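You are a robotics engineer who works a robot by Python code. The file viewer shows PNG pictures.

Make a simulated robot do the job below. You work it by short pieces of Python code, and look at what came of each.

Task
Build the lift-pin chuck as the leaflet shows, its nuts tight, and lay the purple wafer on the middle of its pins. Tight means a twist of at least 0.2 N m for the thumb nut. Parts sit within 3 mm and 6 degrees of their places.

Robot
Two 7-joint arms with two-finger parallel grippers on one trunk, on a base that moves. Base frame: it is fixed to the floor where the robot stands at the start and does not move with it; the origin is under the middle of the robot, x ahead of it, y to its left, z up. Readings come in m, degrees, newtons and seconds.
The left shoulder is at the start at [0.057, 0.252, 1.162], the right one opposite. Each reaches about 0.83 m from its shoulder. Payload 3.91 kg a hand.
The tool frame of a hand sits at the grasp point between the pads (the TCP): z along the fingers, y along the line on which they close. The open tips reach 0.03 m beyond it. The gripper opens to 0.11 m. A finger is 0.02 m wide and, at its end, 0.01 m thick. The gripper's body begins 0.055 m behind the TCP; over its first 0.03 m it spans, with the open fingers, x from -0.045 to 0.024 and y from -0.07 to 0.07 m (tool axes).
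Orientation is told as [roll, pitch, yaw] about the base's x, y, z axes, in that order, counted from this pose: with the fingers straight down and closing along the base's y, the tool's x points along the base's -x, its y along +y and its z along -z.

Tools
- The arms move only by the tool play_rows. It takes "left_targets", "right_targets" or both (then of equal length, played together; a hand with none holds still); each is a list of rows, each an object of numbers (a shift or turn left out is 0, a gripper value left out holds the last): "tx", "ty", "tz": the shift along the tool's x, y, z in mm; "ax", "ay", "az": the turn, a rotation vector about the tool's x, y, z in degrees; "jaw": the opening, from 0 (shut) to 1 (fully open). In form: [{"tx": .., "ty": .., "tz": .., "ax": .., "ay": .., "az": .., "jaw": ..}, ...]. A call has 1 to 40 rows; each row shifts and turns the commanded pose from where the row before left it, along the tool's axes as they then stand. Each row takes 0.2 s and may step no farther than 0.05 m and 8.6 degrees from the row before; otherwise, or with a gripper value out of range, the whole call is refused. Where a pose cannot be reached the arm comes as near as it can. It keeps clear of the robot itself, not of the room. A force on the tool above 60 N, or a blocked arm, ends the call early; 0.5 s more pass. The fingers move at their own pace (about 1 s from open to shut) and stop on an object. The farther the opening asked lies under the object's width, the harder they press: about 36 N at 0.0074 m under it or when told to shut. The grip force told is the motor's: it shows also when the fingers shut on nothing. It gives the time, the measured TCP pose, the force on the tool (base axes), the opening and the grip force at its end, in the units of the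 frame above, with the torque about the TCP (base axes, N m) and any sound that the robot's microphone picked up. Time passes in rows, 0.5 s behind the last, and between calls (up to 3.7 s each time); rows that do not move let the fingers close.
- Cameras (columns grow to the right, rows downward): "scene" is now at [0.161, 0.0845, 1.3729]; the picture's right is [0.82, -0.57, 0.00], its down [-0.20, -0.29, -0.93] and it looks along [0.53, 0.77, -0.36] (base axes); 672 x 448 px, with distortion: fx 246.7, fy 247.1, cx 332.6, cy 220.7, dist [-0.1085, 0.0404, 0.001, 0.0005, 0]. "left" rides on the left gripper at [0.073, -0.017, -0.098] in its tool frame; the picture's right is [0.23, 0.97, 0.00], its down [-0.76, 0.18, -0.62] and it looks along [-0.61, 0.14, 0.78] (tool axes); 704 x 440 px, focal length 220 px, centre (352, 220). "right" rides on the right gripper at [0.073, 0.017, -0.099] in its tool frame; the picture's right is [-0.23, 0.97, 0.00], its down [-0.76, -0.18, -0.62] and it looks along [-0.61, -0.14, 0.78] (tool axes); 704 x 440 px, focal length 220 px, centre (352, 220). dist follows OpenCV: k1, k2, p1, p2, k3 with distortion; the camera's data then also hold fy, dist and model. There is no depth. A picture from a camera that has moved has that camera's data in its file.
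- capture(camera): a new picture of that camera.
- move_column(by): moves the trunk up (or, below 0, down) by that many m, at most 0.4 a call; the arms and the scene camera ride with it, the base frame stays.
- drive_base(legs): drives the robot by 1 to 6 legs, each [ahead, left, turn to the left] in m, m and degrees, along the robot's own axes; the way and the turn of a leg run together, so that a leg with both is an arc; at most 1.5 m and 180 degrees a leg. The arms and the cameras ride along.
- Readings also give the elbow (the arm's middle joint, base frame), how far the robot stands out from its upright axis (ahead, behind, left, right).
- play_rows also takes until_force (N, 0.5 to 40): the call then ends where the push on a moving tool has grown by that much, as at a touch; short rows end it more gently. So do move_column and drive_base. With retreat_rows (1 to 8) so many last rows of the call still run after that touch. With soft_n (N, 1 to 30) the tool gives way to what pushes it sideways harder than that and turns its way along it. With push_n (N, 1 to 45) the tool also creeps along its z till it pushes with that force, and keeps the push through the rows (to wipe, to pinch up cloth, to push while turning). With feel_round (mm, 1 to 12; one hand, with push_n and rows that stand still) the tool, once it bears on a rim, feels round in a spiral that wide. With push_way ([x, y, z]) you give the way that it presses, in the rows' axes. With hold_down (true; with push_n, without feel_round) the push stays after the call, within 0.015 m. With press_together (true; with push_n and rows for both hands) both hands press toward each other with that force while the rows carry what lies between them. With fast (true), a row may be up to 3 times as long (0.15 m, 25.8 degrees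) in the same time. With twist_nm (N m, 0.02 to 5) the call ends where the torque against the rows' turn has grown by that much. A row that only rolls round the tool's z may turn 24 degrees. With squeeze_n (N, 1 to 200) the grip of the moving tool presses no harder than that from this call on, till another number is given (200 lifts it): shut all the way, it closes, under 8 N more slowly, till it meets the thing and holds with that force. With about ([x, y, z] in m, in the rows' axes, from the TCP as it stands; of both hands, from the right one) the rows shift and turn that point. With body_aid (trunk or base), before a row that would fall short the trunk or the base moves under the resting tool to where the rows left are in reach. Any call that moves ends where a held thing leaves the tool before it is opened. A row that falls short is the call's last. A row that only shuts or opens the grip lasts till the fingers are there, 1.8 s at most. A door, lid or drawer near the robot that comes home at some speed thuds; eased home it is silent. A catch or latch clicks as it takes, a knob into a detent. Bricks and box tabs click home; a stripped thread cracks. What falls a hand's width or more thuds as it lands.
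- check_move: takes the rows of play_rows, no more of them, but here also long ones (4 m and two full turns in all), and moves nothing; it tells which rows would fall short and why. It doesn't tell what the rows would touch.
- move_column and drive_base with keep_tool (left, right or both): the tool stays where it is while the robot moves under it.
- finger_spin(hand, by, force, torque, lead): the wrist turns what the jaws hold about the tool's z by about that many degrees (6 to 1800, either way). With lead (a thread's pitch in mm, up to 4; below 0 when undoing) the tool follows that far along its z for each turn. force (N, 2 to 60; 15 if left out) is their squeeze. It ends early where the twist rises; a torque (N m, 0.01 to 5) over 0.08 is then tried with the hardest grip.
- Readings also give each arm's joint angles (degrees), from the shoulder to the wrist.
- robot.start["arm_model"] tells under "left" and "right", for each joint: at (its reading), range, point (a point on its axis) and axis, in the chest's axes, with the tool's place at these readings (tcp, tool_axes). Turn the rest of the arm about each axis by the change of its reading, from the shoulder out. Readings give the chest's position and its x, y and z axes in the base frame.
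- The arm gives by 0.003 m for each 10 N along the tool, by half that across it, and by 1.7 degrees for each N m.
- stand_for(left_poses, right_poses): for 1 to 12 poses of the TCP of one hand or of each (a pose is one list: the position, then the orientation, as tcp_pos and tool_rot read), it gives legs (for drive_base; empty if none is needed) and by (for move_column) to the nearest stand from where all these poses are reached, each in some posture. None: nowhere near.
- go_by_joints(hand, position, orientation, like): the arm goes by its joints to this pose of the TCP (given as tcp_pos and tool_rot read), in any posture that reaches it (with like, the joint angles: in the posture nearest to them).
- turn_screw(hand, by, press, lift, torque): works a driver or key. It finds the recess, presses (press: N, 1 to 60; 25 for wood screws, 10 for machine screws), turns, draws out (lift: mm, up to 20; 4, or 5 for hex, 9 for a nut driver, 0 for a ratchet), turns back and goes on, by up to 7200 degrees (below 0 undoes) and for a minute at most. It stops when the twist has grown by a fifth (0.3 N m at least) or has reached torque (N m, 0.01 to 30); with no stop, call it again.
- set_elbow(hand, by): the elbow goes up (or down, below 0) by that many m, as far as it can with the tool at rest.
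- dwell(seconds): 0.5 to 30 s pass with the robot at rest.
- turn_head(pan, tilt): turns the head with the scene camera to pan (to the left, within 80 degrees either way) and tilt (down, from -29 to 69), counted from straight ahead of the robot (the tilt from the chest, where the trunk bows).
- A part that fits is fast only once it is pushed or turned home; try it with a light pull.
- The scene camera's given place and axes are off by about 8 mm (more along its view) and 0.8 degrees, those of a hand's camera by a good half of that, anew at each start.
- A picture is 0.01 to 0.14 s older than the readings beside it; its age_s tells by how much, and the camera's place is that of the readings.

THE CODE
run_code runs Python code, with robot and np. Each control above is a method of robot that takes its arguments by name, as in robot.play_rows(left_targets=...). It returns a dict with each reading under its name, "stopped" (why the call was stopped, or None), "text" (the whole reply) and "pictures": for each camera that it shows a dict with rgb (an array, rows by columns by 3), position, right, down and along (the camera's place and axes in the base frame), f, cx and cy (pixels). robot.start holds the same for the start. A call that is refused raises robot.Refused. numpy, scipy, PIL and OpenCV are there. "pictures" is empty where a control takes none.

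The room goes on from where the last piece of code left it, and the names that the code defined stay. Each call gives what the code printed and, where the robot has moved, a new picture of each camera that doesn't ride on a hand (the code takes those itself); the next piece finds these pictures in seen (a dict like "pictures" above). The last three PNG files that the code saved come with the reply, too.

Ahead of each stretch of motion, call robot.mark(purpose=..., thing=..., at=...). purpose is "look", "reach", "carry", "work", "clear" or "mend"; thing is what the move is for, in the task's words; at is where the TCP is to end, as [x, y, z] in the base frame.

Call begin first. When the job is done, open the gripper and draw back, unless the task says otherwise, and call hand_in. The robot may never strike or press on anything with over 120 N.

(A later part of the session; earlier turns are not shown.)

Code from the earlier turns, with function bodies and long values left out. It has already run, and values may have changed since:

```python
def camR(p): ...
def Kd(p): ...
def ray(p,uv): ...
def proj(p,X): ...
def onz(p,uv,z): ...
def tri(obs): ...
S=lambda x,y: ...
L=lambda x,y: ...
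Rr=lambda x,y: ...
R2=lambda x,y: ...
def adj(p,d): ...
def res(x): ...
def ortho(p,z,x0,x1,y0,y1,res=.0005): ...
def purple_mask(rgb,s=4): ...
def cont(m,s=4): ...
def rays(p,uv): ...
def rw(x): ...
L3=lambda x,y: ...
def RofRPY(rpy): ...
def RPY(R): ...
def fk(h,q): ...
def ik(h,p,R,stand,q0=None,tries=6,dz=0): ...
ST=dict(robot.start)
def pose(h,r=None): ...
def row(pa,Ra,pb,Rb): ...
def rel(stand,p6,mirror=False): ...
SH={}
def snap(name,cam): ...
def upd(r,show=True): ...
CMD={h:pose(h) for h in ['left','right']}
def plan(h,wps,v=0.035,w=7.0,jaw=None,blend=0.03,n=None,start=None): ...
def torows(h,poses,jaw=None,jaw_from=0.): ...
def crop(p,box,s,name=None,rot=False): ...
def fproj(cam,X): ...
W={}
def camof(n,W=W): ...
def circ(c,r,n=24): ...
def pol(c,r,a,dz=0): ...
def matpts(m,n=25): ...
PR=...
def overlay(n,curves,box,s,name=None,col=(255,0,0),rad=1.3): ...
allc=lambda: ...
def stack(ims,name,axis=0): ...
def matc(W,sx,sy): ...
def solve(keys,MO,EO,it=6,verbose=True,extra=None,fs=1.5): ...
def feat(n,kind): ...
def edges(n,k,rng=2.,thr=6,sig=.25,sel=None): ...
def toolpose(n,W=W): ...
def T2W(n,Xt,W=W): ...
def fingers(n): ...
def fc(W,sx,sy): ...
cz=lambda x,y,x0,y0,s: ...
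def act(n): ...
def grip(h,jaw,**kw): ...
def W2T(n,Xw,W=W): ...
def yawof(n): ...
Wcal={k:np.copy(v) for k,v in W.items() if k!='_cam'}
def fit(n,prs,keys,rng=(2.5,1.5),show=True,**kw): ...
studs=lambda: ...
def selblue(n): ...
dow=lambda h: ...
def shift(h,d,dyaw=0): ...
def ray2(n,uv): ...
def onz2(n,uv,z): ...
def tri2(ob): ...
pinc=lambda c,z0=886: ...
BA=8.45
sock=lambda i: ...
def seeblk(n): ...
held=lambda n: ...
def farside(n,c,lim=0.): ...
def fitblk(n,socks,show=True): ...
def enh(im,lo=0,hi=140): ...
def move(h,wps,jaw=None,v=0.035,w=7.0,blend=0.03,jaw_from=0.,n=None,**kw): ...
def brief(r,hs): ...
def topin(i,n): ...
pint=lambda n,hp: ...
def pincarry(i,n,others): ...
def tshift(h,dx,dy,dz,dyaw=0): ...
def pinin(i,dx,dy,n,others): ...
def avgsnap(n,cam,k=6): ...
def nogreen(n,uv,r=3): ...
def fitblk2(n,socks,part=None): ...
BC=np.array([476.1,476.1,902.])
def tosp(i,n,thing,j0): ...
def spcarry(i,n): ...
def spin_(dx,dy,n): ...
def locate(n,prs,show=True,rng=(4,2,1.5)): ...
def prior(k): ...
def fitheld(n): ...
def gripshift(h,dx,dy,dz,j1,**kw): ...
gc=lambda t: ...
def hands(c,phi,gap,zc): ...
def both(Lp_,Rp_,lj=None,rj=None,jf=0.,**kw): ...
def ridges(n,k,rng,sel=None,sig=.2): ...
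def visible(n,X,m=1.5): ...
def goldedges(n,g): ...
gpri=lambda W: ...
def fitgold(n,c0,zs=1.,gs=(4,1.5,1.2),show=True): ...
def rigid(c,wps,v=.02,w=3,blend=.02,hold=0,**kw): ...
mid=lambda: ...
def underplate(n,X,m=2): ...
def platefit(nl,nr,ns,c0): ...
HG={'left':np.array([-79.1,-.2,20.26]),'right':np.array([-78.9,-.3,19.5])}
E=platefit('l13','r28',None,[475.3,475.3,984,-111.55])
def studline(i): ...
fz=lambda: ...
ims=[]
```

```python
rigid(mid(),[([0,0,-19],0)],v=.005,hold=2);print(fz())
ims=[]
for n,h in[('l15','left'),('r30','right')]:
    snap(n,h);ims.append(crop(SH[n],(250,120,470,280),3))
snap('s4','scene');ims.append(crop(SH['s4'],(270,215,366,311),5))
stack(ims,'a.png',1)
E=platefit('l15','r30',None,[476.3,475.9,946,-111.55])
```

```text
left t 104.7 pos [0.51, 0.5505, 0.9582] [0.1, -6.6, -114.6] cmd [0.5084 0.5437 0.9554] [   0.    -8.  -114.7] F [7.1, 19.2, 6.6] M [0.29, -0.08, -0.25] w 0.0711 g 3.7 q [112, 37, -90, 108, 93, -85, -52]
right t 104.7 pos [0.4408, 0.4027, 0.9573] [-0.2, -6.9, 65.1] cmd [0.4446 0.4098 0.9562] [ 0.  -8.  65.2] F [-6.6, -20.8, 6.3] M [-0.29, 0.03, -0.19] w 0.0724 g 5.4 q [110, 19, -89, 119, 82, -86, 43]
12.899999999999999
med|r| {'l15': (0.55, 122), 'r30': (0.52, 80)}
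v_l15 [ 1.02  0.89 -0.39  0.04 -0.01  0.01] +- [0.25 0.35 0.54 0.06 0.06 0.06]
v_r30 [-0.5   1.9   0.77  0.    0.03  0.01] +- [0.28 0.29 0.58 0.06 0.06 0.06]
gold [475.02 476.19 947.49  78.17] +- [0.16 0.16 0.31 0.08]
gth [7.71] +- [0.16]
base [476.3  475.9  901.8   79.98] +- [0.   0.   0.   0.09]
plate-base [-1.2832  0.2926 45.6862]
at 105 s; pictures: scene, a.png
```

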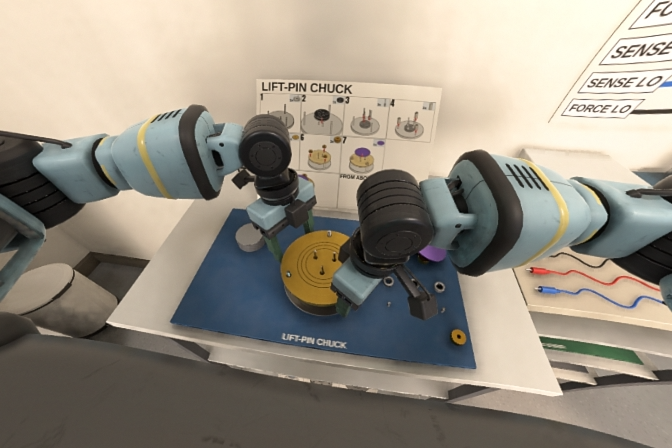

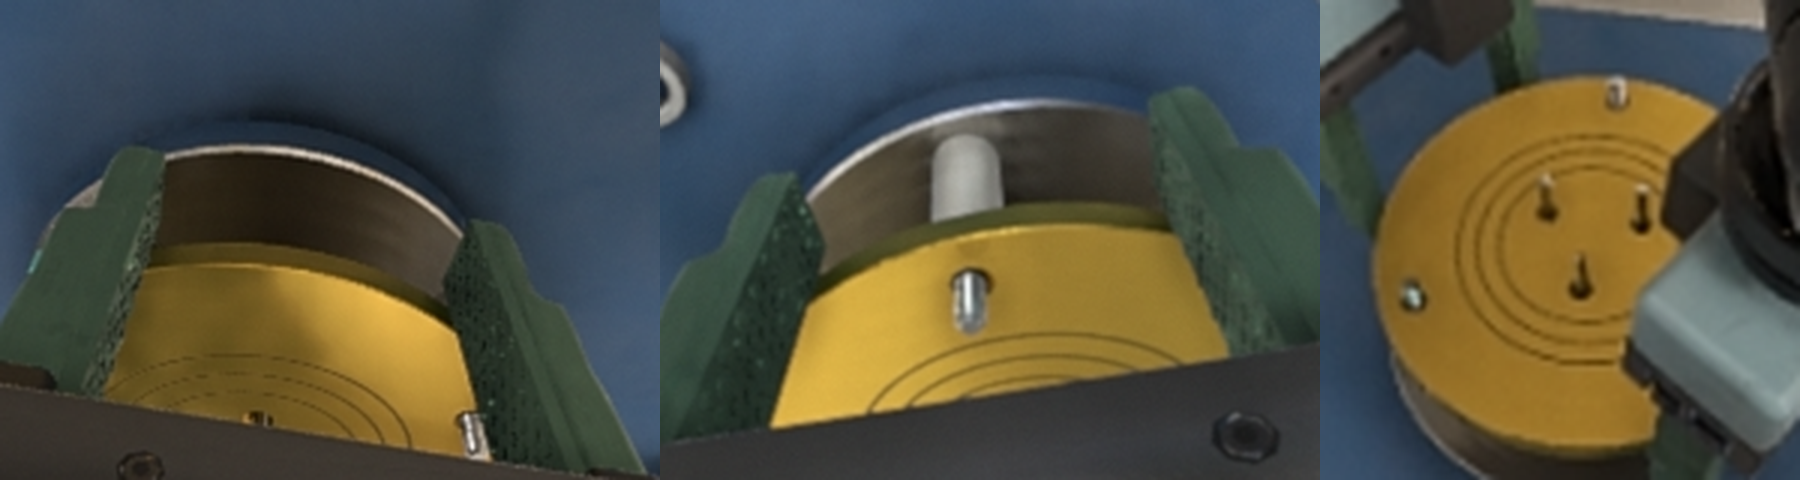

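```python
e=np.array([np.cos(np.radians(65.2)),np.sin(np.radians(65.2)),0])
t=np.array([.4258,.2243,.95])
robot.mark(purpose='clear',thing='gold chuck plate',at=list(shift('right',-e*16+[0,0,4])[0]))
both([shift('left',e*a+[0,0,b]) for a,b in[(3,2),(9,2.5),(16,4)]],[shift('right',-e*a+[0,0,b]) for a,b in[(3,2),(9,2.5),(16,4)]])
robot.mark(purpose='reach',thing='thumb nut',at=[.4258,.2243,.92])
Rs=plan('right',[shift('right',-e*20+[0,0,35]),(t+[0,0,.04],[0,0,100]),(t,None)],v=.028,blend=.025)
Ls=plan('left',[shift('left',e*20+[0,0,50]),([.50,.70,1.05],[0,0,-60])],n=len(Rs))
both(Ls,Rs,.36,.36,.35)
W['n']=np.array([425.1,223.4,900.2]);W['nr']=np.array([12.4,3.1])
PR['no']=(lambda W:circ(W['n'],W['nr'][0],61),'yellow');PR['ni']=(lambda W:circ(W['n'],W['nr'][1],16),'dark')
def fitnut(n,c0,zs=1.,gs=(4,2,1.5),show=True):
    W['n']=np.array(c0,float);W['nr']=np.array([12.4,3.1])
    for g in gs:
        E=edges(n,'no',g,sel=lambda X,uv:visible(n,X),sig=.4)+(edges(n,'ni',g) if g<3 else [])
        solve(['n','nr'],[],E,it=4,verbose=show and g==gs[-1],extra=lambda W:np.array([(W['n'][2]-c0[2])/zs,(W['nr'][0]-12.4)/.3]))
    return W2T(n,W['n'])
n='r31';snap(n,'right');act(n);locate(n,['mat','nut1']);print('nut in tool',fitnut(n,[425.1,223.4,900.2],.1))
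snap('s5','scene')
stack([overlay(n,[PR['no'][0](W),PR['ni'][0](W),circ(W['n']-[0,0,14],12.4,30)],(300,120,410,220),6),crop(SH['s5'],(265,205,465,325),5)],'a.png',1)
```

```text
left t 105.7 pos [0.5134, 0.5584, 0.9589] [0.1, -7.9, -114.6] cmd [0.5152 0.5582 0.9594] [   0.    -8.  -114.7] F [0.5, -0.4, 0.8] M [0.01, -0.01, -0.03] w 0.0702 g 0.1 q [112, 38, -89, 107, 94, -85, -54]
right t 105.7 pos [0.4368, 0.3948, 0.9579] [0.1, -8.2, 65.5] cmd [0.4378 0.3953 0.9602] [ 0.  -8.  65.2] F [0.1, 0.0, 0.1] M [-0.02, 0.02, 0.02] w 0.0705 g 0.1 q [110, 21, -89, 122, 81, -86, 44]
left t 108.3 pos [0.4969, 0.7, 1.0511] [0.2, -0.1, -60.0] cmd [0.5  0.7  1.05] [  0.   0. -60.] F [0.1, -0.1, -0.4] M [-0.01, 0.0, -0.03] w 0.039 g 0.0 q [124, 56, -88, 110, 98, -97, -14]
right t 108.3 pos [0.4239, 0.2228, 0.9484] [0.0, -0.2, 100.0] cmd [0.4258 0.2243 0.95  ] [  0.   0. 100.] F [0.5, 0.0, -0.8] M [0.02, -0.01, 0.05] w 0.0398 g 0.1 q [110, 50, -90, 139, 85, -90, -3]
r31 tool by camera [424.55 222.15 946.86] [ -0.07  -0.11 100.  ] minus cmd [-1.25 -2.15 -3.14] [-0.07 -0.11 -0.  ]
med|r| {'r31': (0.38, 41)}
v_r31 [ 0.33  2.22 -0.54 -0.    0.06 -0.01] +- [0.16 0.22 0.37 0.06 0.05 0.03]
[('mat', 25), ('nut1', 16)]
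med|r| {'r31': (0.54, 64)}
n [425.13 223.33 900.2 ] +- [0.05 0.07 0.1 ]
nr [12.24  3.08] +- [0.11 0.14]
nut in tool [ 1.1701 -0.129  46.1136]
at 108 s; pictures: scene, a.png
```

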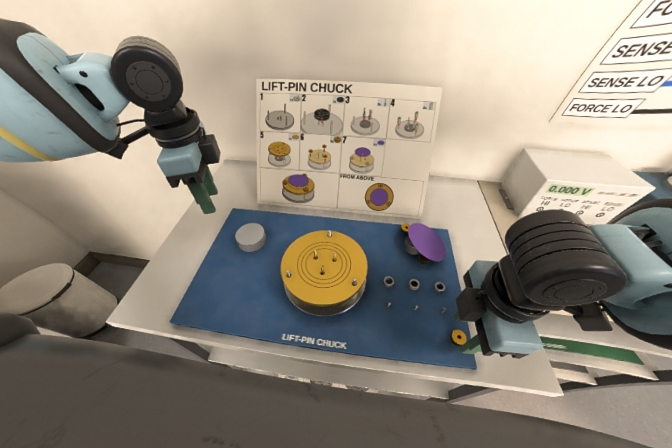

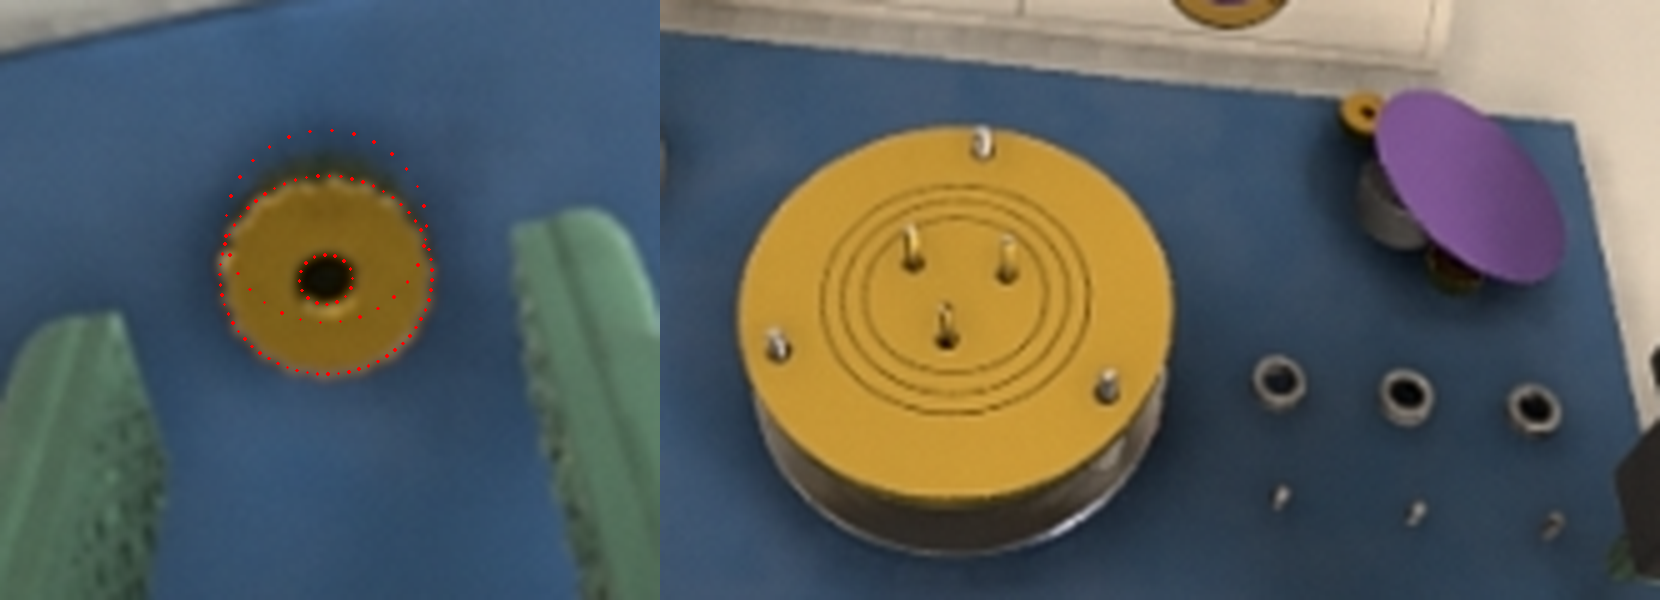

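```python
move('right',[tshift('right',1.1,-.1,26)],v=.015,jaw=.33)
n='r32';snap(n,'right');act(n);locate(n,['mat','nut1']);hn=fitnut(n,[425.1,223.4,900.2],.1);print('nut in tool',hn)
gripshift('right',hn[0],hn[1],hn[2]-20.3,.29,squeeze_n=20)
n='r33';snap(n,'right');locate(n,['mat']);hn=fitnut(n,T2W(n,[0,0,20.3]),.3);print('nut in tool',hn,toolpose(n)[0][2]-900.2)
stack([overlay(m,[T2W(m,circ(hn+[0,0,dz],r,24)) for dz,r in[(0,12.4),(0,3.1),(8,12.4)]],(300,120,410,230),6) for m in['r32','r33']],'a.png',1)
```

```text
right t 109.4 pos [0.424, 0.2224, 0.9232] [0.0, -0.2, 100.0] cmd [0.4261 0.2232 0.924 ] [  0.   0. 100.] F [0.1, -0.6, -0.1] M [0.01, 0.01, 0.02] w 0.0368 g 0.0 q [106, 50, -92, 138, 80, -88, -4]
r32 tool by camera [424.86 220.99 922.41] [ -0.02  -0.08 100.01] minus cmd [-1.23 -2.24 -1.59] [-0.02 -0.08  0.01]
med|r| {'r32': (0.4, 37)}
v_r32 [ 0.53  2.3  -1.9   0.    0.05 -0.01] +- [0.14 0.2  0.32 0.06 0.05 0.03]
[('mat', 24), ('nut1', 13)]
med|r| {'r32': (0.5, 57)}
n [425.1  223.54 900.2 ] +- [0.04 0.08 0.1 ]
nr [12.15  3.45] +- [0.11 0.14]
nut in tool [-0.2474  0.1637 20.3152]
right t 110.7 pos [0.4247, 0.2217, 0.9248] [0.0, -0.2, 99.9] cmd [0.4259 0.2234 0.924 ] [  0.   0. 100.] F [-0.5, 0.7, -0.5] M [0.02, 0.03, -0.01] w 0.0237 g 17.6 q [107, 50, -92, 138, 81, -88, -4]
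med|r| {'r33': (0.22, 26)}
v_r33 [ 0.32  1.39 -0.03  0.01 -0.    0.01] +- [0.25 0.2  0.32 0.06 0.06 0.03]
[('mat', 26)]
med|r| {'r33': (0.53, 42)}
n [423.52 223.05 901.6 ] +- [0.06 0.18 0.3 ]
nr [12.22  3.36] +- [0.12 0.14]
nut in tool [-0.2722  0.2369 20.3191] 21.71760344270615
at 111 s; pictures: scene, a.png
```

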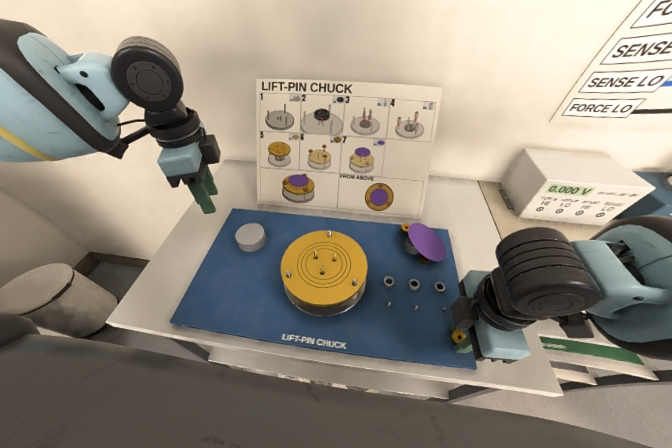

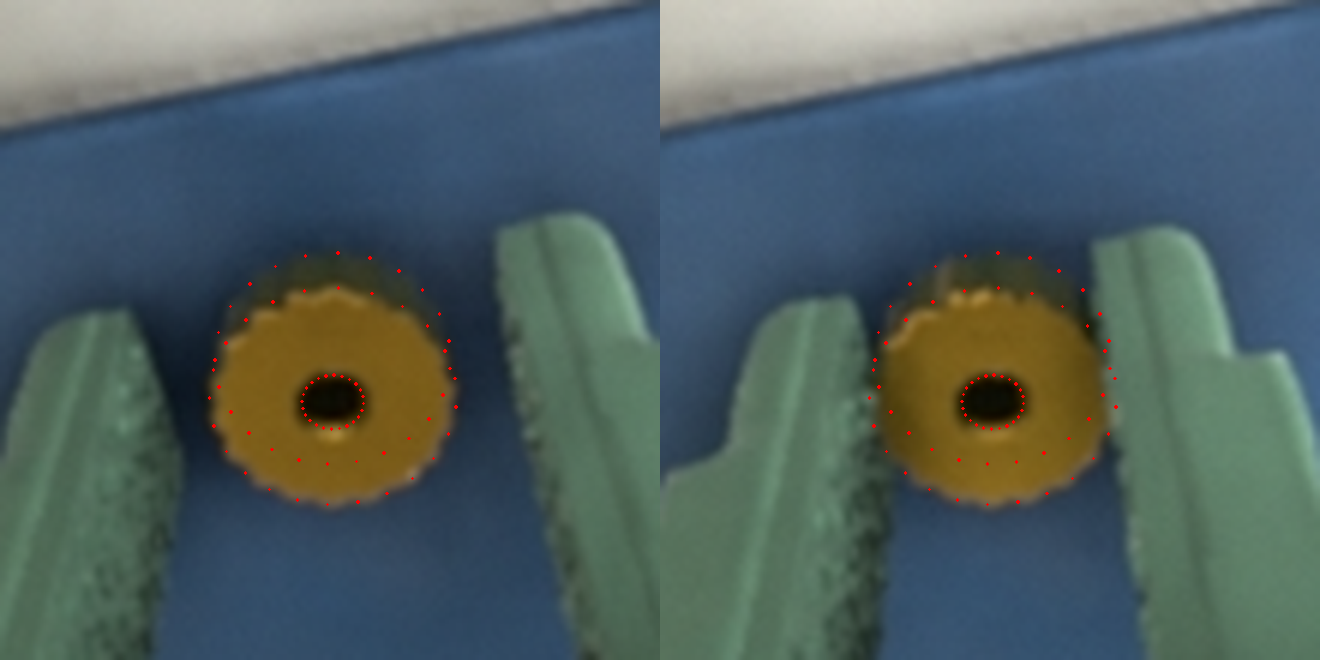

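```python
PZ=946.8;TZ=958.4
def seestud(n,i,hn):
    W.pop('v_'+n,None);h=SH[n]['cam']
    off=toolpose(n)[0]-pose(h,SH[n]['st'])[0]*1000+[0,0,1.2]
    W['gold']=np.r_[np.array([476.1,475.9,PZ])+off*.5,78.05];W['golda'][0]=BA-120;W['gth']=np.array([7.9])
    for g in(4,1.5,1.2):
        sel=lambda X,uv:visible(n,X) and np.linalg.norm(uv-fproj(camof(n),T2W(n,hn+[0,0,3]))[0])>26
        E=edges(n,'gold',g,sel=sel)+(sum([ridges(n,'ring%d'%k,g,sel) for k in range(3)],[]) if g<3 else [])
        solve(['gold'],[],E,it=4,verbose=g<1.3,extra=lambda W:np.array([(W['gold'][3]-78.1)/.2,(W['gold'][2]-PZ)/1.5]))
    tip=pol(W['gold'],66,BA+120*i,TZ-PZ);print('tip in tool',W2T(n,tip),'tip-nut world',tip-T2W(n,hn+[0,0,14]))
    tips=[circ(pol(W['gold'],66,BA+120*k,TZ-PZ),2.4,12) for k in range(3)]+[circ(pol(W['gold'],66,BA+120*k),4.2,12) for k in range(3)]
    stack([overlay(n,tips+[T2W(n,circ(hn,12.2,24)),T2W(n,circ(hn,3.3,12))],(330,130,382,210),9),overlay(n,tips+[PR[e[1]][0](W)[e[2]] for e in E],(170,20,540,260),3)],'a.png',1)
    return tip-T2W(n,hn+[0,0,14])
t=(pol(BC,66,BA+240)+[.8,1.2,0])/1000;t[2]=1.019
robot.mark(purpose='carry',thing='thumb nut',at=list(t))
move('right',[shift('right',[0,0,100],20),(t,[0,0,170])],v=.028,blend=.04)
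n='r34';snap(n,'right');act(n);hn=fitnut(n,T2W(n,[0,0,20.3]),.1);print(hn);d=seestud(n,2,hn)
```

```text
right t 113.5 pos [0.4507, 0.4151, 1.0186] [0.2, 0.1, 170.2] cmd [0.4527 0.4159 1.019 ] [  0.   0. 170.] F [0.4, 0.0, 0.2] M [-0.03, -0.02, 0.03] w 0.0237 g 17.2 q [117, 14, -84, 110, 94, -95, -66]
r34 tool by camera [ 450.98  415.04 1017.03] [  0.26   0.15 170.32] minus cmd [-1.68 -0.87 -1.97] [0.26 0.15 0.32]
med|r| {'r34': (0.53, 38)}
n [450.5  414.8  996.73] +- [0.07 0.06 0.1 ]
nr [12.14  3.62] +- [0.12 0.11]
[-0.4928  0.2201 20.3027]
med|r| {'r34': (0.21, 259)}
gold [474.76 474.99 947.47  78.14] +- [0.04 0.11 0.22 0.1 ]
tip in tool [-0.3675  1.2309 57.9609] tip-nut world [ -0.0025  -1.1356 -23.6528]
at 114 s; pictures: scene, a.png
```

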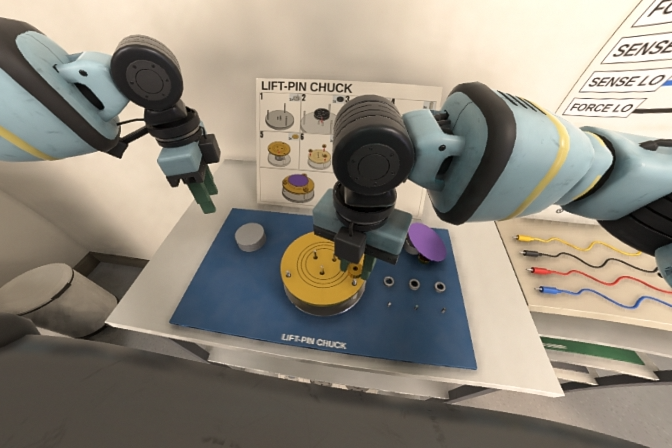

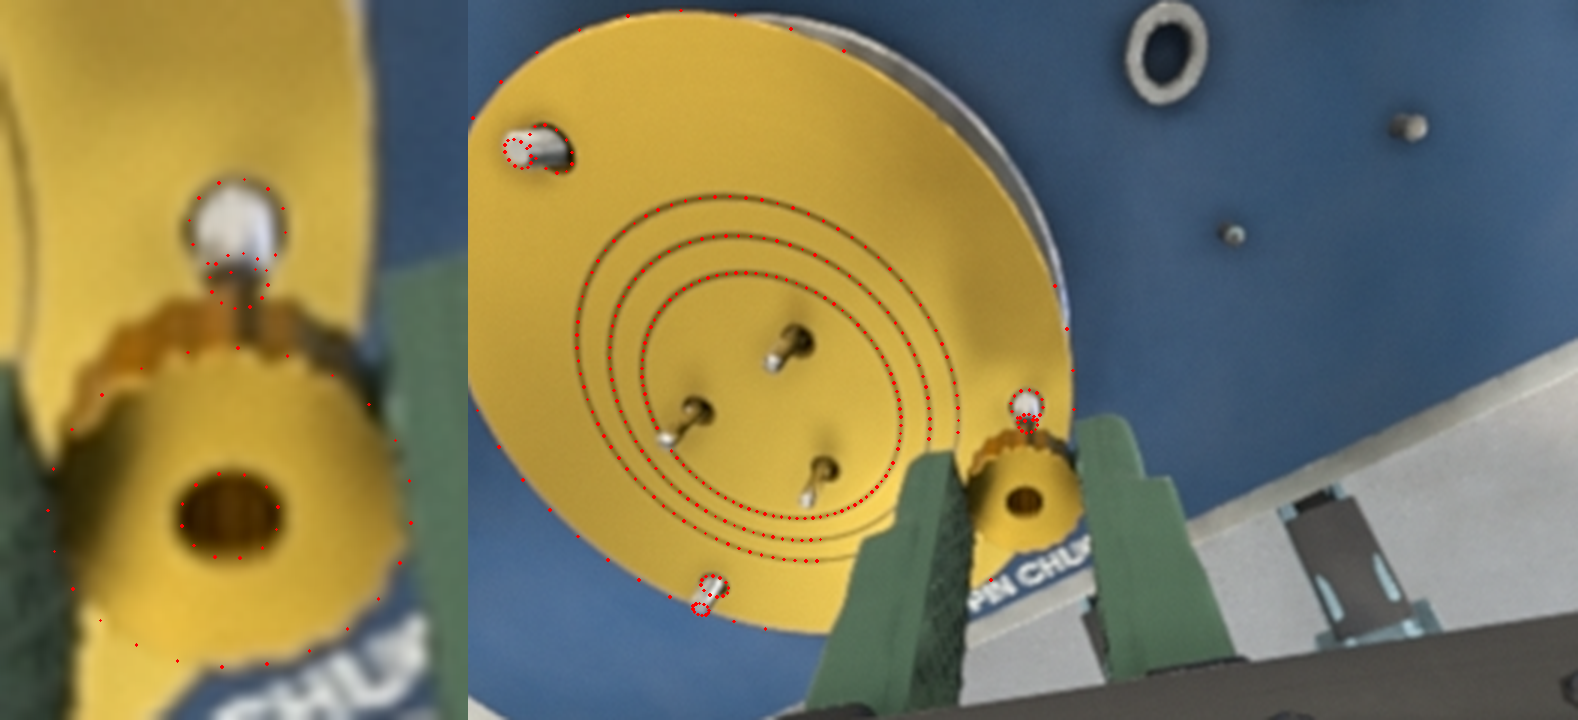

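```python
def nutgap(n,z=20.3):
    """height of the nut's top over the plate, from one hand picture"""
    h=SH[n]['cam'];hn=fitnut(n,T2W(n,[0,0,z]),.1,show=False);d=seestud(n,NI,hn);print('nut in tool',hn,'nut top over plate',T2W(n,hn)[2]-W['gold'][2]);return d
NI=2
robot.mark(purpose='carry',thing='thumb nut',at=list(shift('right',[0,-.95,-25])[0]))
move('right',[shift('right',[0,-.95,-10]),shift('right',[0,-.95,-31])],v=.007,blend=.003,until_force=3)
n='r35';snap(n,'right');act(n);d=nutgap(n)
```

```text
right t 115.7 pos [0.452, 0.4144, 0.9864] [-0.1, 0.2, 169.9] cmd [0.4527 0.415  0.988 ] [  0.   0. 170.] F [-0.2, 0.6, 1.2] M [-0.01, -0.03, -0.02] w 0.0236 g 21.3 q [115, 14, -87, 111, 91, -93, -65]
!! ["stopped in row 6 (right hand): the force on the tool changed by as much as was asked; the commanded pose now lies on the row's line, as far along as the tool got"]
r35 tool by camera [452.87 414.31 985.94] [  0.06   0.19 170.2 ] minus cmd [ 0.21 -0.65 -2.06] [0.06 0.19 0.2 ]
med|r| {'r35': (0.16, 232)}
gold [476.13 475.44 946.9   78.17] +- [0.03 0.1  0.17 0.09]
tip in tool [-1.02    0.3895 27.4329] tip-nut world [-1.4736  0.2065  6.867 ]
nut in tool [ 0.4441  0.3347 20.3048] nut top over plate 18.73288285389242
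at 116 s; pictures: scene, a.png
```

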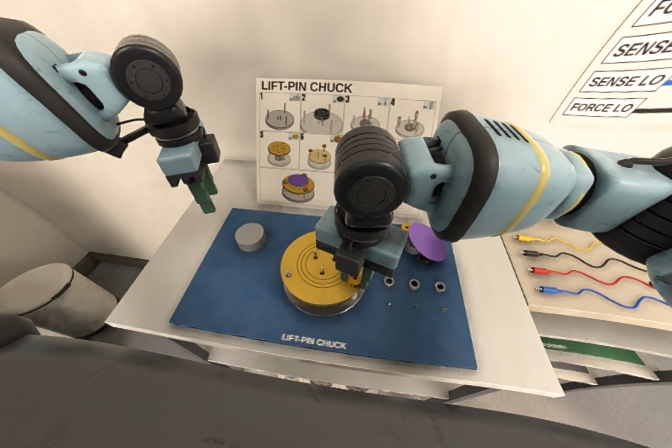

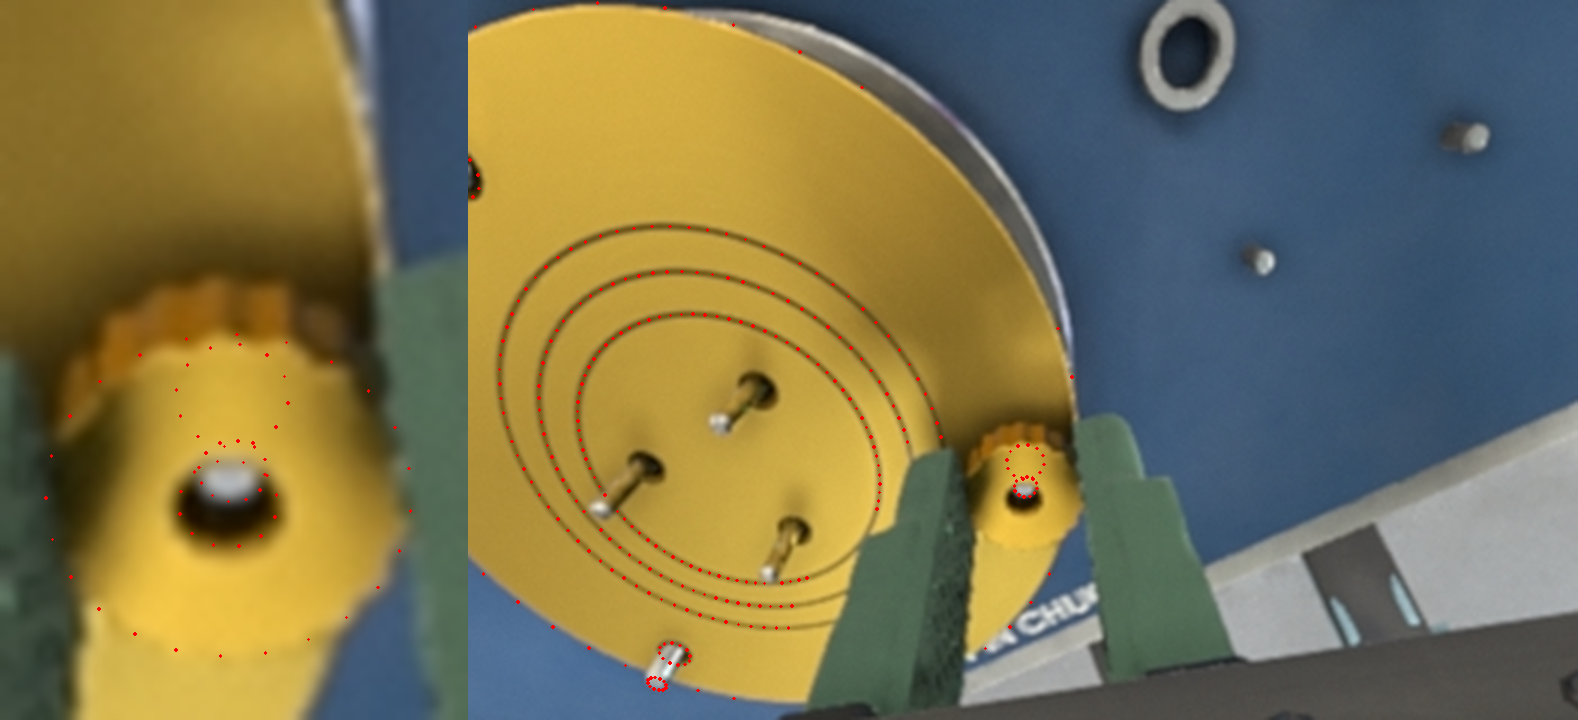

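```python
def roll(h,deg,step=23,lead=0,jaw=None,**kw):
    N=int(np.ceil(abs(deg)/step));rows=[dict(az=deg/N,tz=lead*deg/N/360) for _ in range(N)]
    if jaw is not None:
        for r_ in rows: r_['jaw']=jaw
    r=robot.play_rows(**{h+'_targets':rows},**kw);upd(r,False)
    p=CMD[h][0].copy();p[2]=ST[h+'_tcp_pos'][2] if 'push_n' in kw else p[2]-lead*deg/360000
    CMD[h]=(p,RofRPY([0,0,ST[h+'_tool_rot'][2] if r['stopped'] else RPY(CMD[h][1])[2]-deg]));brief(r,[h]);return r
robot.mark(purpose='work',thing='thumb nut',at=[.452,.4145,.982])
roll('right',225,push_n=3,twist_nm=.15)
n='r36';snap(n,'right');act(n);d=nutgap(n)
```

```text
right t 118.8 pos [0.4518, 0.4136, 0.9878] [0.0, 0.0, -55.3] cmd [0.4527 0.415  0.9878] [  0.   0. -55.] F [-0.5, 2.9, 1.5] M [-0.05, 0.05, 0.04] w 0.0233 g 19.9 q [110, 14, -83, 111, 88, -97, 160]
r36 tool by camera [450.91 415.6  985.23] [ -0.    -0.1  -55.43] minus cmd [-1.74  0.63 -2.57] [-0.   -0.1  -0.43]
med|r| {'r36': (0.24, 236)}
gold [475.12 476.77 946.68  77.73] +- [0.04 0.01 0.13 0.1 ]
tip in tool [-0.1063 -0.146  26.9453] tip-nut world [ 0.1531 -0.9997  7.3593]
nut in tool [ 0.8167  0.2957 20.303 ] nut top over plate 18.24067721684446
at 119 s; pictures: scene, a.png
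```

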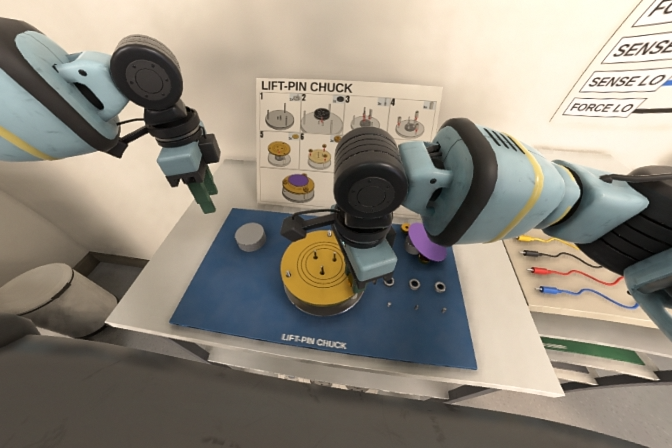

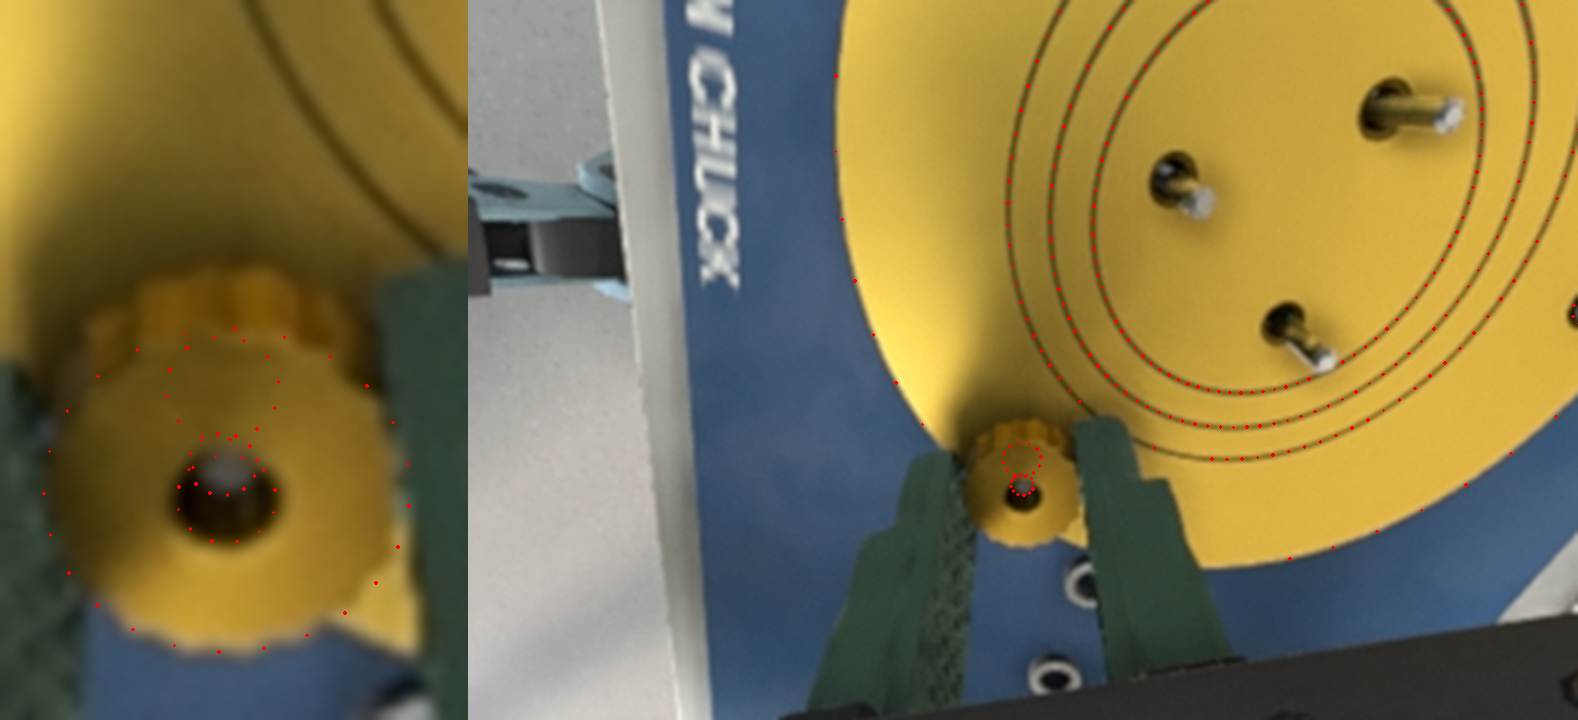

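```python
def spin(h,by,**kw):
    r=robot.finger_spin(hand=h,by=by,**kw);upd(r,False);CMD[h]=(pose(h)[0],RofRPY([0,0,ST[h+'_tool_rot'][2]]));brief(r,[h]);return r
def nutz(n):
    """nut on its stud: its height over the plate"""
    seestud(n,NI,np.array([0,0,21.]));c=pol(W['gold'],66,BA+120*NI)
    W['n']=T2W(n,[0,0,21.]);W['nr']=np.array([12.0,3.4])
    for g in(5,2,1.5):
        E=edges(n,'ni',g,sel=lambda X,uv:farside(n,W['n'],100)(X,uv))+edges(n,'no',g,thr=10,sel=lambda X,uv:visible(n,X) and farside(n,W['n'])(X,uv),sig=.4)
        solve(['n','nr'],[],E,it=4,verbose=False,extra=lambda W:np.r_[(W['n'][:2]-c[:2])/.1,(W['nr']-[12,3.6])/.2])
    print('nut top over plate',W['n'][2]-c[2],'in tool',W2T(n,W['n']),W['nr'])
spin('right',1800,force=15,torque=.3,lead=1.0)
n='r37';snap(n,'right');nutz(n)
```

```text
right t 186.7 pos [0.4516, 0.414, 0.9819] [-0.5, -0.5, 137.7] cmd [0.4516 0.414  0.9819] [  0.    0.  137.7] F [-0.3, 0.2, 0.1] M [0.01, 0.02, 0.01] w 0.037 g 0.0 q [100, 12, -74, 111, 81, -106, -34]
!! ['fingers rolled: 1302.0', 'strokes: 11', 'stopped: the twist at the wrist rose to the torque asked for']
med|r| {'r37': (0.15, 172)}
gold [476.27 475.44 946.57  78.05] +- [0.02 0.15 0.18 0.12]
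tip in tool [-0.1553  0.285  21.8282] tip-nut world [-0.2945 -0.2664 13.1698]
nut top over plate 12.45609114291301 in tool [-0.1106  0.0493 20.9736] [12.0086  3.587 ]
at 187 s; pictures: scene, a.png
```

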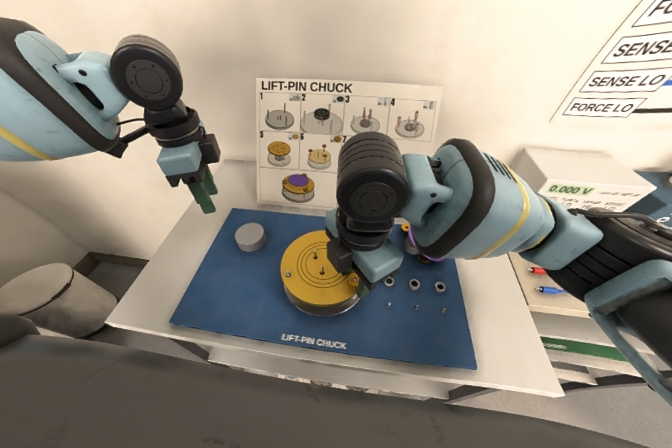

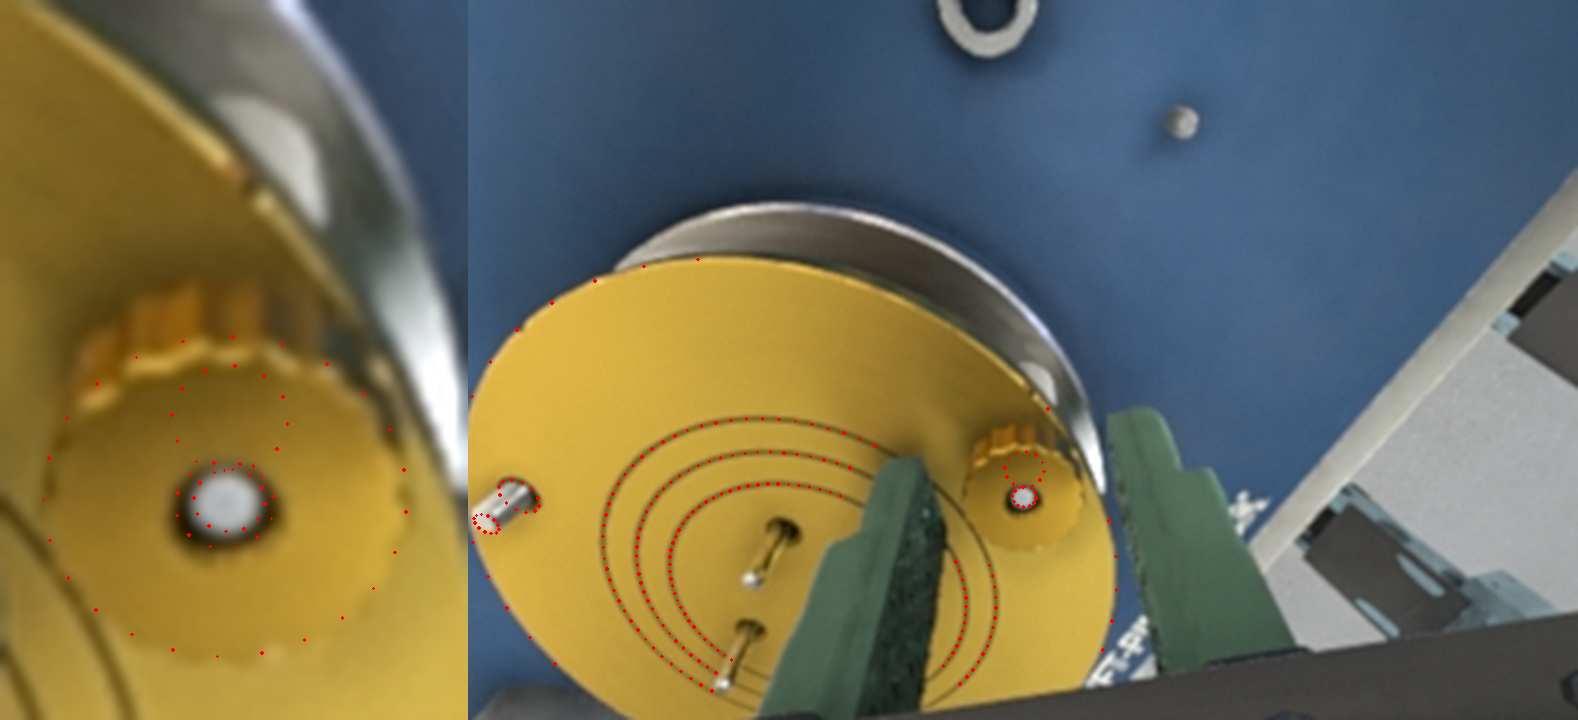

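```python
def wframe(w):
    nrm=np.array([w[3]/100,w[4]/100,1]);nrm/=np.linalg.norm(nrm);a=np.cross(nrm,[0,-1,0.]);a/=np.linalg.norm(a);return a,np.cross(nrm,a),nrm
def wcirc(W,n=72):
    w=W['waf'];a,b,_=wframe(w);t=np.arange(n)*2*np.pi/n;return w[:3]+w[5]*(np.cos(t)[:,None]*a+np.sin(t)[:,None]*b)
PR['waf']=(wcirc,'purple');W['waf']=np.array([613,285,908,8.3,-42.7,50.])
for n in['r16','r19','r22']: locate(n,['baseo','mat'],show=False)
locate('s5',['mat'],show=False)
def selp(n):
    m=purple_mask(SH[n]['rgb'],1)
    def f(X,uv):
        c=fproj(camof(n),W['waf'][:3])[0];q=uv+(c-uv)*.15
        return m[int(np.clip(q[1],0,m.shape[0]-1)),int(np.clip(q[0],0,m.shape[1]-1))]>0 and (SH[n]['cam']=='scene' or visible(n,X))
    return f
wv=['s0','l0','s1','r1','r2','r16','s5','r22']
for g in(5,3,1.5):
    E=sum([edges(n,'waf',g,sel=selp(n)) for n in wv],[]);solve(['waf'],[],E,it=4,verbose=g<2)
N2,e2=tri2([('r16',cz(629-400,677,170,0,3)),('l1',cz(503,1022,0,20,7)),('l0',L3(648,1060)),('l3',Rr(74,416)),('s5',cz(1368-660,112,265,205,5))]);print(N2,e2)
N3=onz2('l1',cz(158,688,0,20,7),900);print(N3)
STD=np.array([609,311,887.])
things=lambda:[wcirc(W),circ(N2,12,20),circ(N3,12,20),circ(N3-[0,0,9],12,20),circ(STD,17.5,24),circ(STD+[0,0,25],17.5,24)]
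stack([overlay('r16',things(),(125,155,275,250),6),overlay('l1',things(),(0,95,100,190),6)],'a.png',1)
stack([overlay('r19',things(),(160,215,260,275),8),overlay('s5',things(),(390,210,460,275),10)],'b.png',1)
```

```text
med|r| {'l0': (0.45, 66), 'r1': (0.65, 65), 'r16': (1.48, 71), 'r2': (0.41, 40), 'r22': (0.97, 31), 's0': (0.92, 72), 's1': (0.64, 72), 's5': (0.49, 72)}
waf [614.82 286.09 905.59  10.92 -40.94  50.36] +- [0.08 0.05 0.09 0.16 0.16 0.11]
[647.5938 332.966  899.7961] [-0.2 -0.1 -0.4  0.4 -0.1 -0.2  0.3  0.1 -0.2  0.2]
[575.0489 289.7748 900.    ]
at 187 s; pictures: a.png, b.png
```

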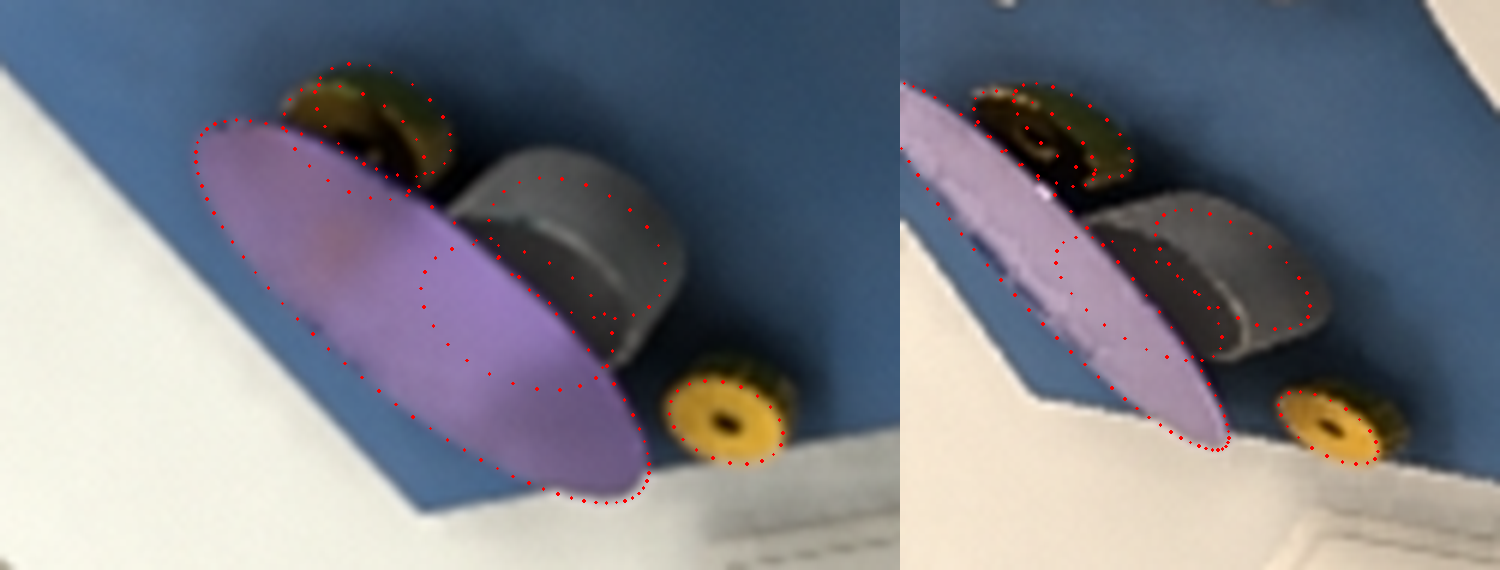

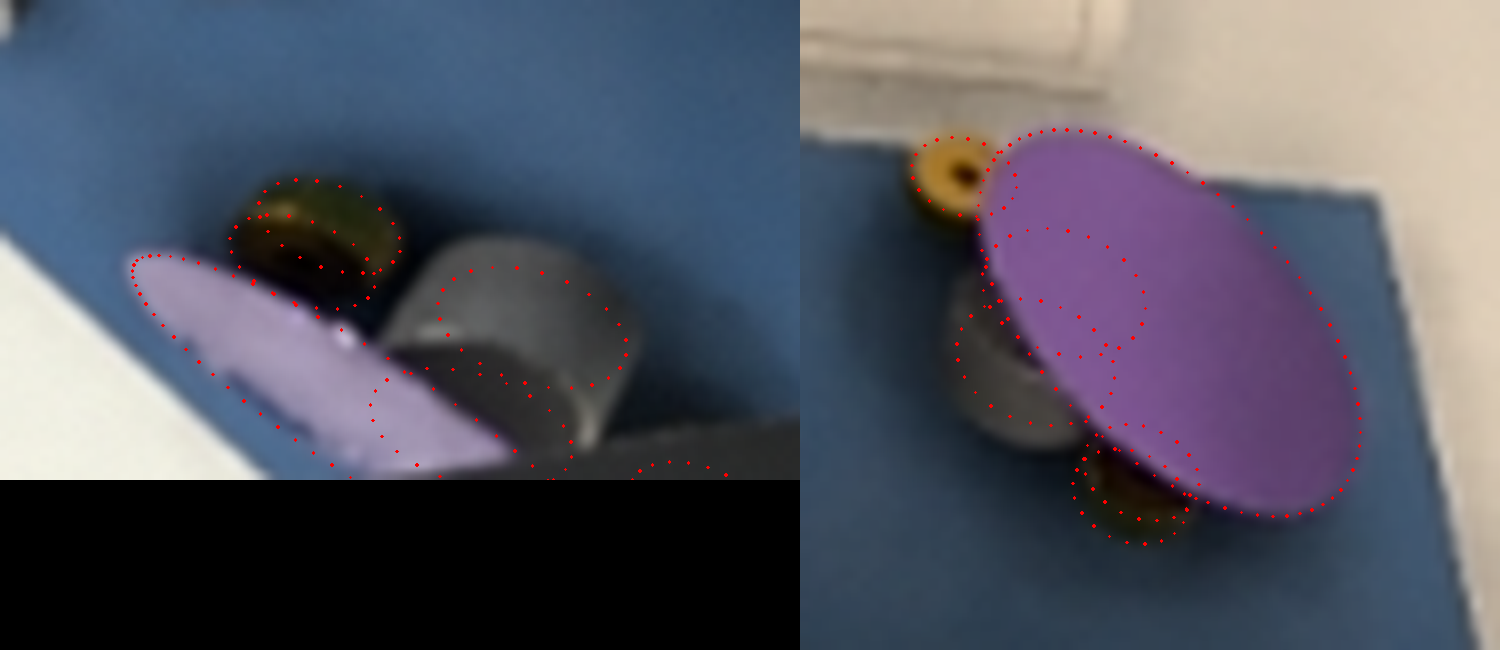

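```python
def wafpose(w,back=0.):
    a,b,nrm=wframe(w);y=np.cross([0,0,1.],nrm);y/=np.linalg.norm(y);y*=-np.sign(y[0]);z=-nrm
    R=np.stack([np.cross(y,z),y,z],1);return (w[:3]-z*(23.5+back))/1000,R
print(wafpose(W['waf'])[0],RPY(wafpose(W['waf'])[1]))
print(robot.check_move(right_targets=torows('right',[shift('right',[0,0,40]),wafpose(W['waf'],40),wafpose(W['waf']),(np.array([.6,.25,1.03]),RofRPY([0,0,90])),(np.array([.55,.08,1.05]),RofRPY([0,0,68]))]))['text'])
for N_,y in[(N2,27),(N3,34)]:
    P_=lambda c,z,yy:(np.array([c[0],c[1],z])/1000,RofRPY([0,0,yy]))
    print(robot.check_move(left_targets=torows('left',[P_(N_,1020,y),P_(N_+[3,-8,0],920,y),P_(N_,1020,y),P_(pol(BC,66,BA),1020,y)]),right_targets=torows('right',[(np.array([.55,.08,1.05]),RofRPY([0,0,68]))]*4))['text'])
print(ST['robot x, y, heading'],ST['chest position'])
```

```text
[0.6172 0.2772 0.9272] [ -0.     -22.965  104.9358]
every row is in reach
left hand would fall short: row 2 (row 2: the arm would meet the robot's body; short by 0.022 m and 0.0 degrees; the last pose is in reach with the trunk moved by 0.05 m; with body_aid the robot looks for a place from which the rows are in reach)
every row is in reach
[0.0736, 0.3549, 8.0] [0.1118, 0.3633, 1.1676]
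at 187 s; pictures: scene
```

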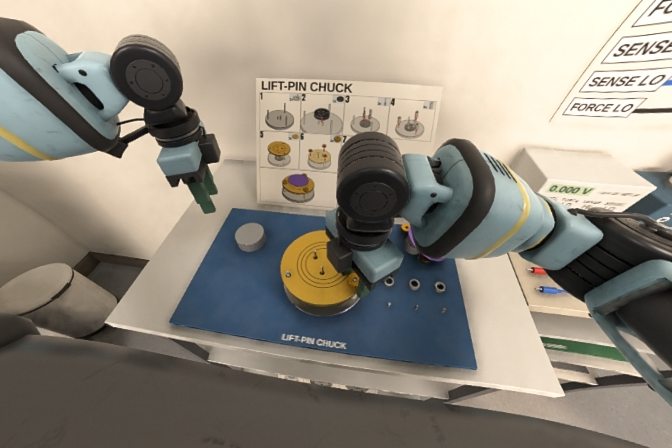

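```python
CMD['right']=pose('right')
robot.mark(purpose='clear',thing='thumb nut',at=[.47,.40,1.035])
p=CMD['right'][0]
move('right',[(p+[0,0,.04],None),([.49,.39,1.035],[0,0,128])],jaw=1.,jaw_from=.4,v=.03,blend=.02)
robot.mark(purpose='reach',thing='purple wafer',at=list(wafpose(W['waf'])[0]))
r=upd(robot.drive_base(legs=[[0.005,-0.05,0]]),False);print(r['robot x, y, heading'])
for h in CMD: CMD[h]=pose(h)
brief(r,['left','right'])
move('right',[wafpose(W['waf'],70),wafpose(W['waf'],22)],v=.03,blend=.025)
def fitwaf(n,w0,sn=1.,show=True):
    W['waf']=np.array(w0,float)
    for g in(5,2.5,1.5):
        E=edges(n,'waf',g,sel=selp(n));solve(['waf'],[],E,it=4,verbose=show and g<2,extra=lambda W:np.r_[(W['waf'][3:5]-w0[3:5])/sn,(W['waf'][5]-50.1)/.1])
    print('wafer in tool',W2T(n,W['waf'][:3]),'normal',wframe(W['waf'])[2]@toolpose(n)[1]);return E
WAF0=W['waf'].copy();n='r38';snap(n,'right');act(n);E=fitwaf(n,WAF0)
overlay(n,[wcirc(W)],(170,60,560,280),3,'a.png')
```

```text
right t 188.0 pos [0.4898, 0.3892, 1.0346] [-0.1, 0.0, 128.1] cmd [0.49  0.39  1.035] [  0.   0. 128.] F [-0.2, -0.1, -0.2] M [0.02, 0.01, -0.03] w 0.1099 g 0.1 q [117, 18, -81, 107, 95, -98, -31]
[0.087, 0.3066, 8.1]
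left t 189.4 pos [0.51, 0.6513, 1.0501] [0.3, 0.0, -60.1] cmd [0.51   0.6513 1.0501] [  0.3   0.  -60.1] F [0.0, 0.3, -0.4] M [-0.02, 0.04, 0.01] w 0.039 g 0.1 q [124, 56, -88, 110, 98, -97, -14]
right t 189.4 pos [0.5019, 0.3413, 1.0349] [-0.1, 0.0, 128.2] cmd [0.5019 0.3413 1.0349] [ -0.1   0.  128.2] F [-0.4, -0.5, -0.4] M [0.01, 0.01, 0.03] w 0.1099 g 0.0 q [117, 18, -81, 107, 95, -98, -31]
right t 191.4 pos [0.6191, 0.2702, 0.9481] [0.2, -23.0, 104.7] cmd [0.6194 0.2689 0.9475] [ -0.  -23.  104.9] F [0.0, -0.7, -0.2] M [0.0, -0.01, -0.01] w 0.1099 g 0.1 q [101, 36, -77, 94, 94, -78, -41]
r38 tool by camera [619.83 269.04 946.83] [  0.2  -22.85 104.75] minus cmd [ 0.44  0.11 -0.66] [ 0.2   0.12 -0.18]
med|r| {'r38': (0.58, 60)}
waf [614.55 284.42 907.27  12.   -41.02  50.1 ] +- [0.08 0.33 0.35 0.31 0.39 0.1 ]
wafer in tool [ 0.4122  1.0392 42.7518] normal [ 0.005  -0.0073 -1.    ]
at 191 s; pictures: scene, a.png
```

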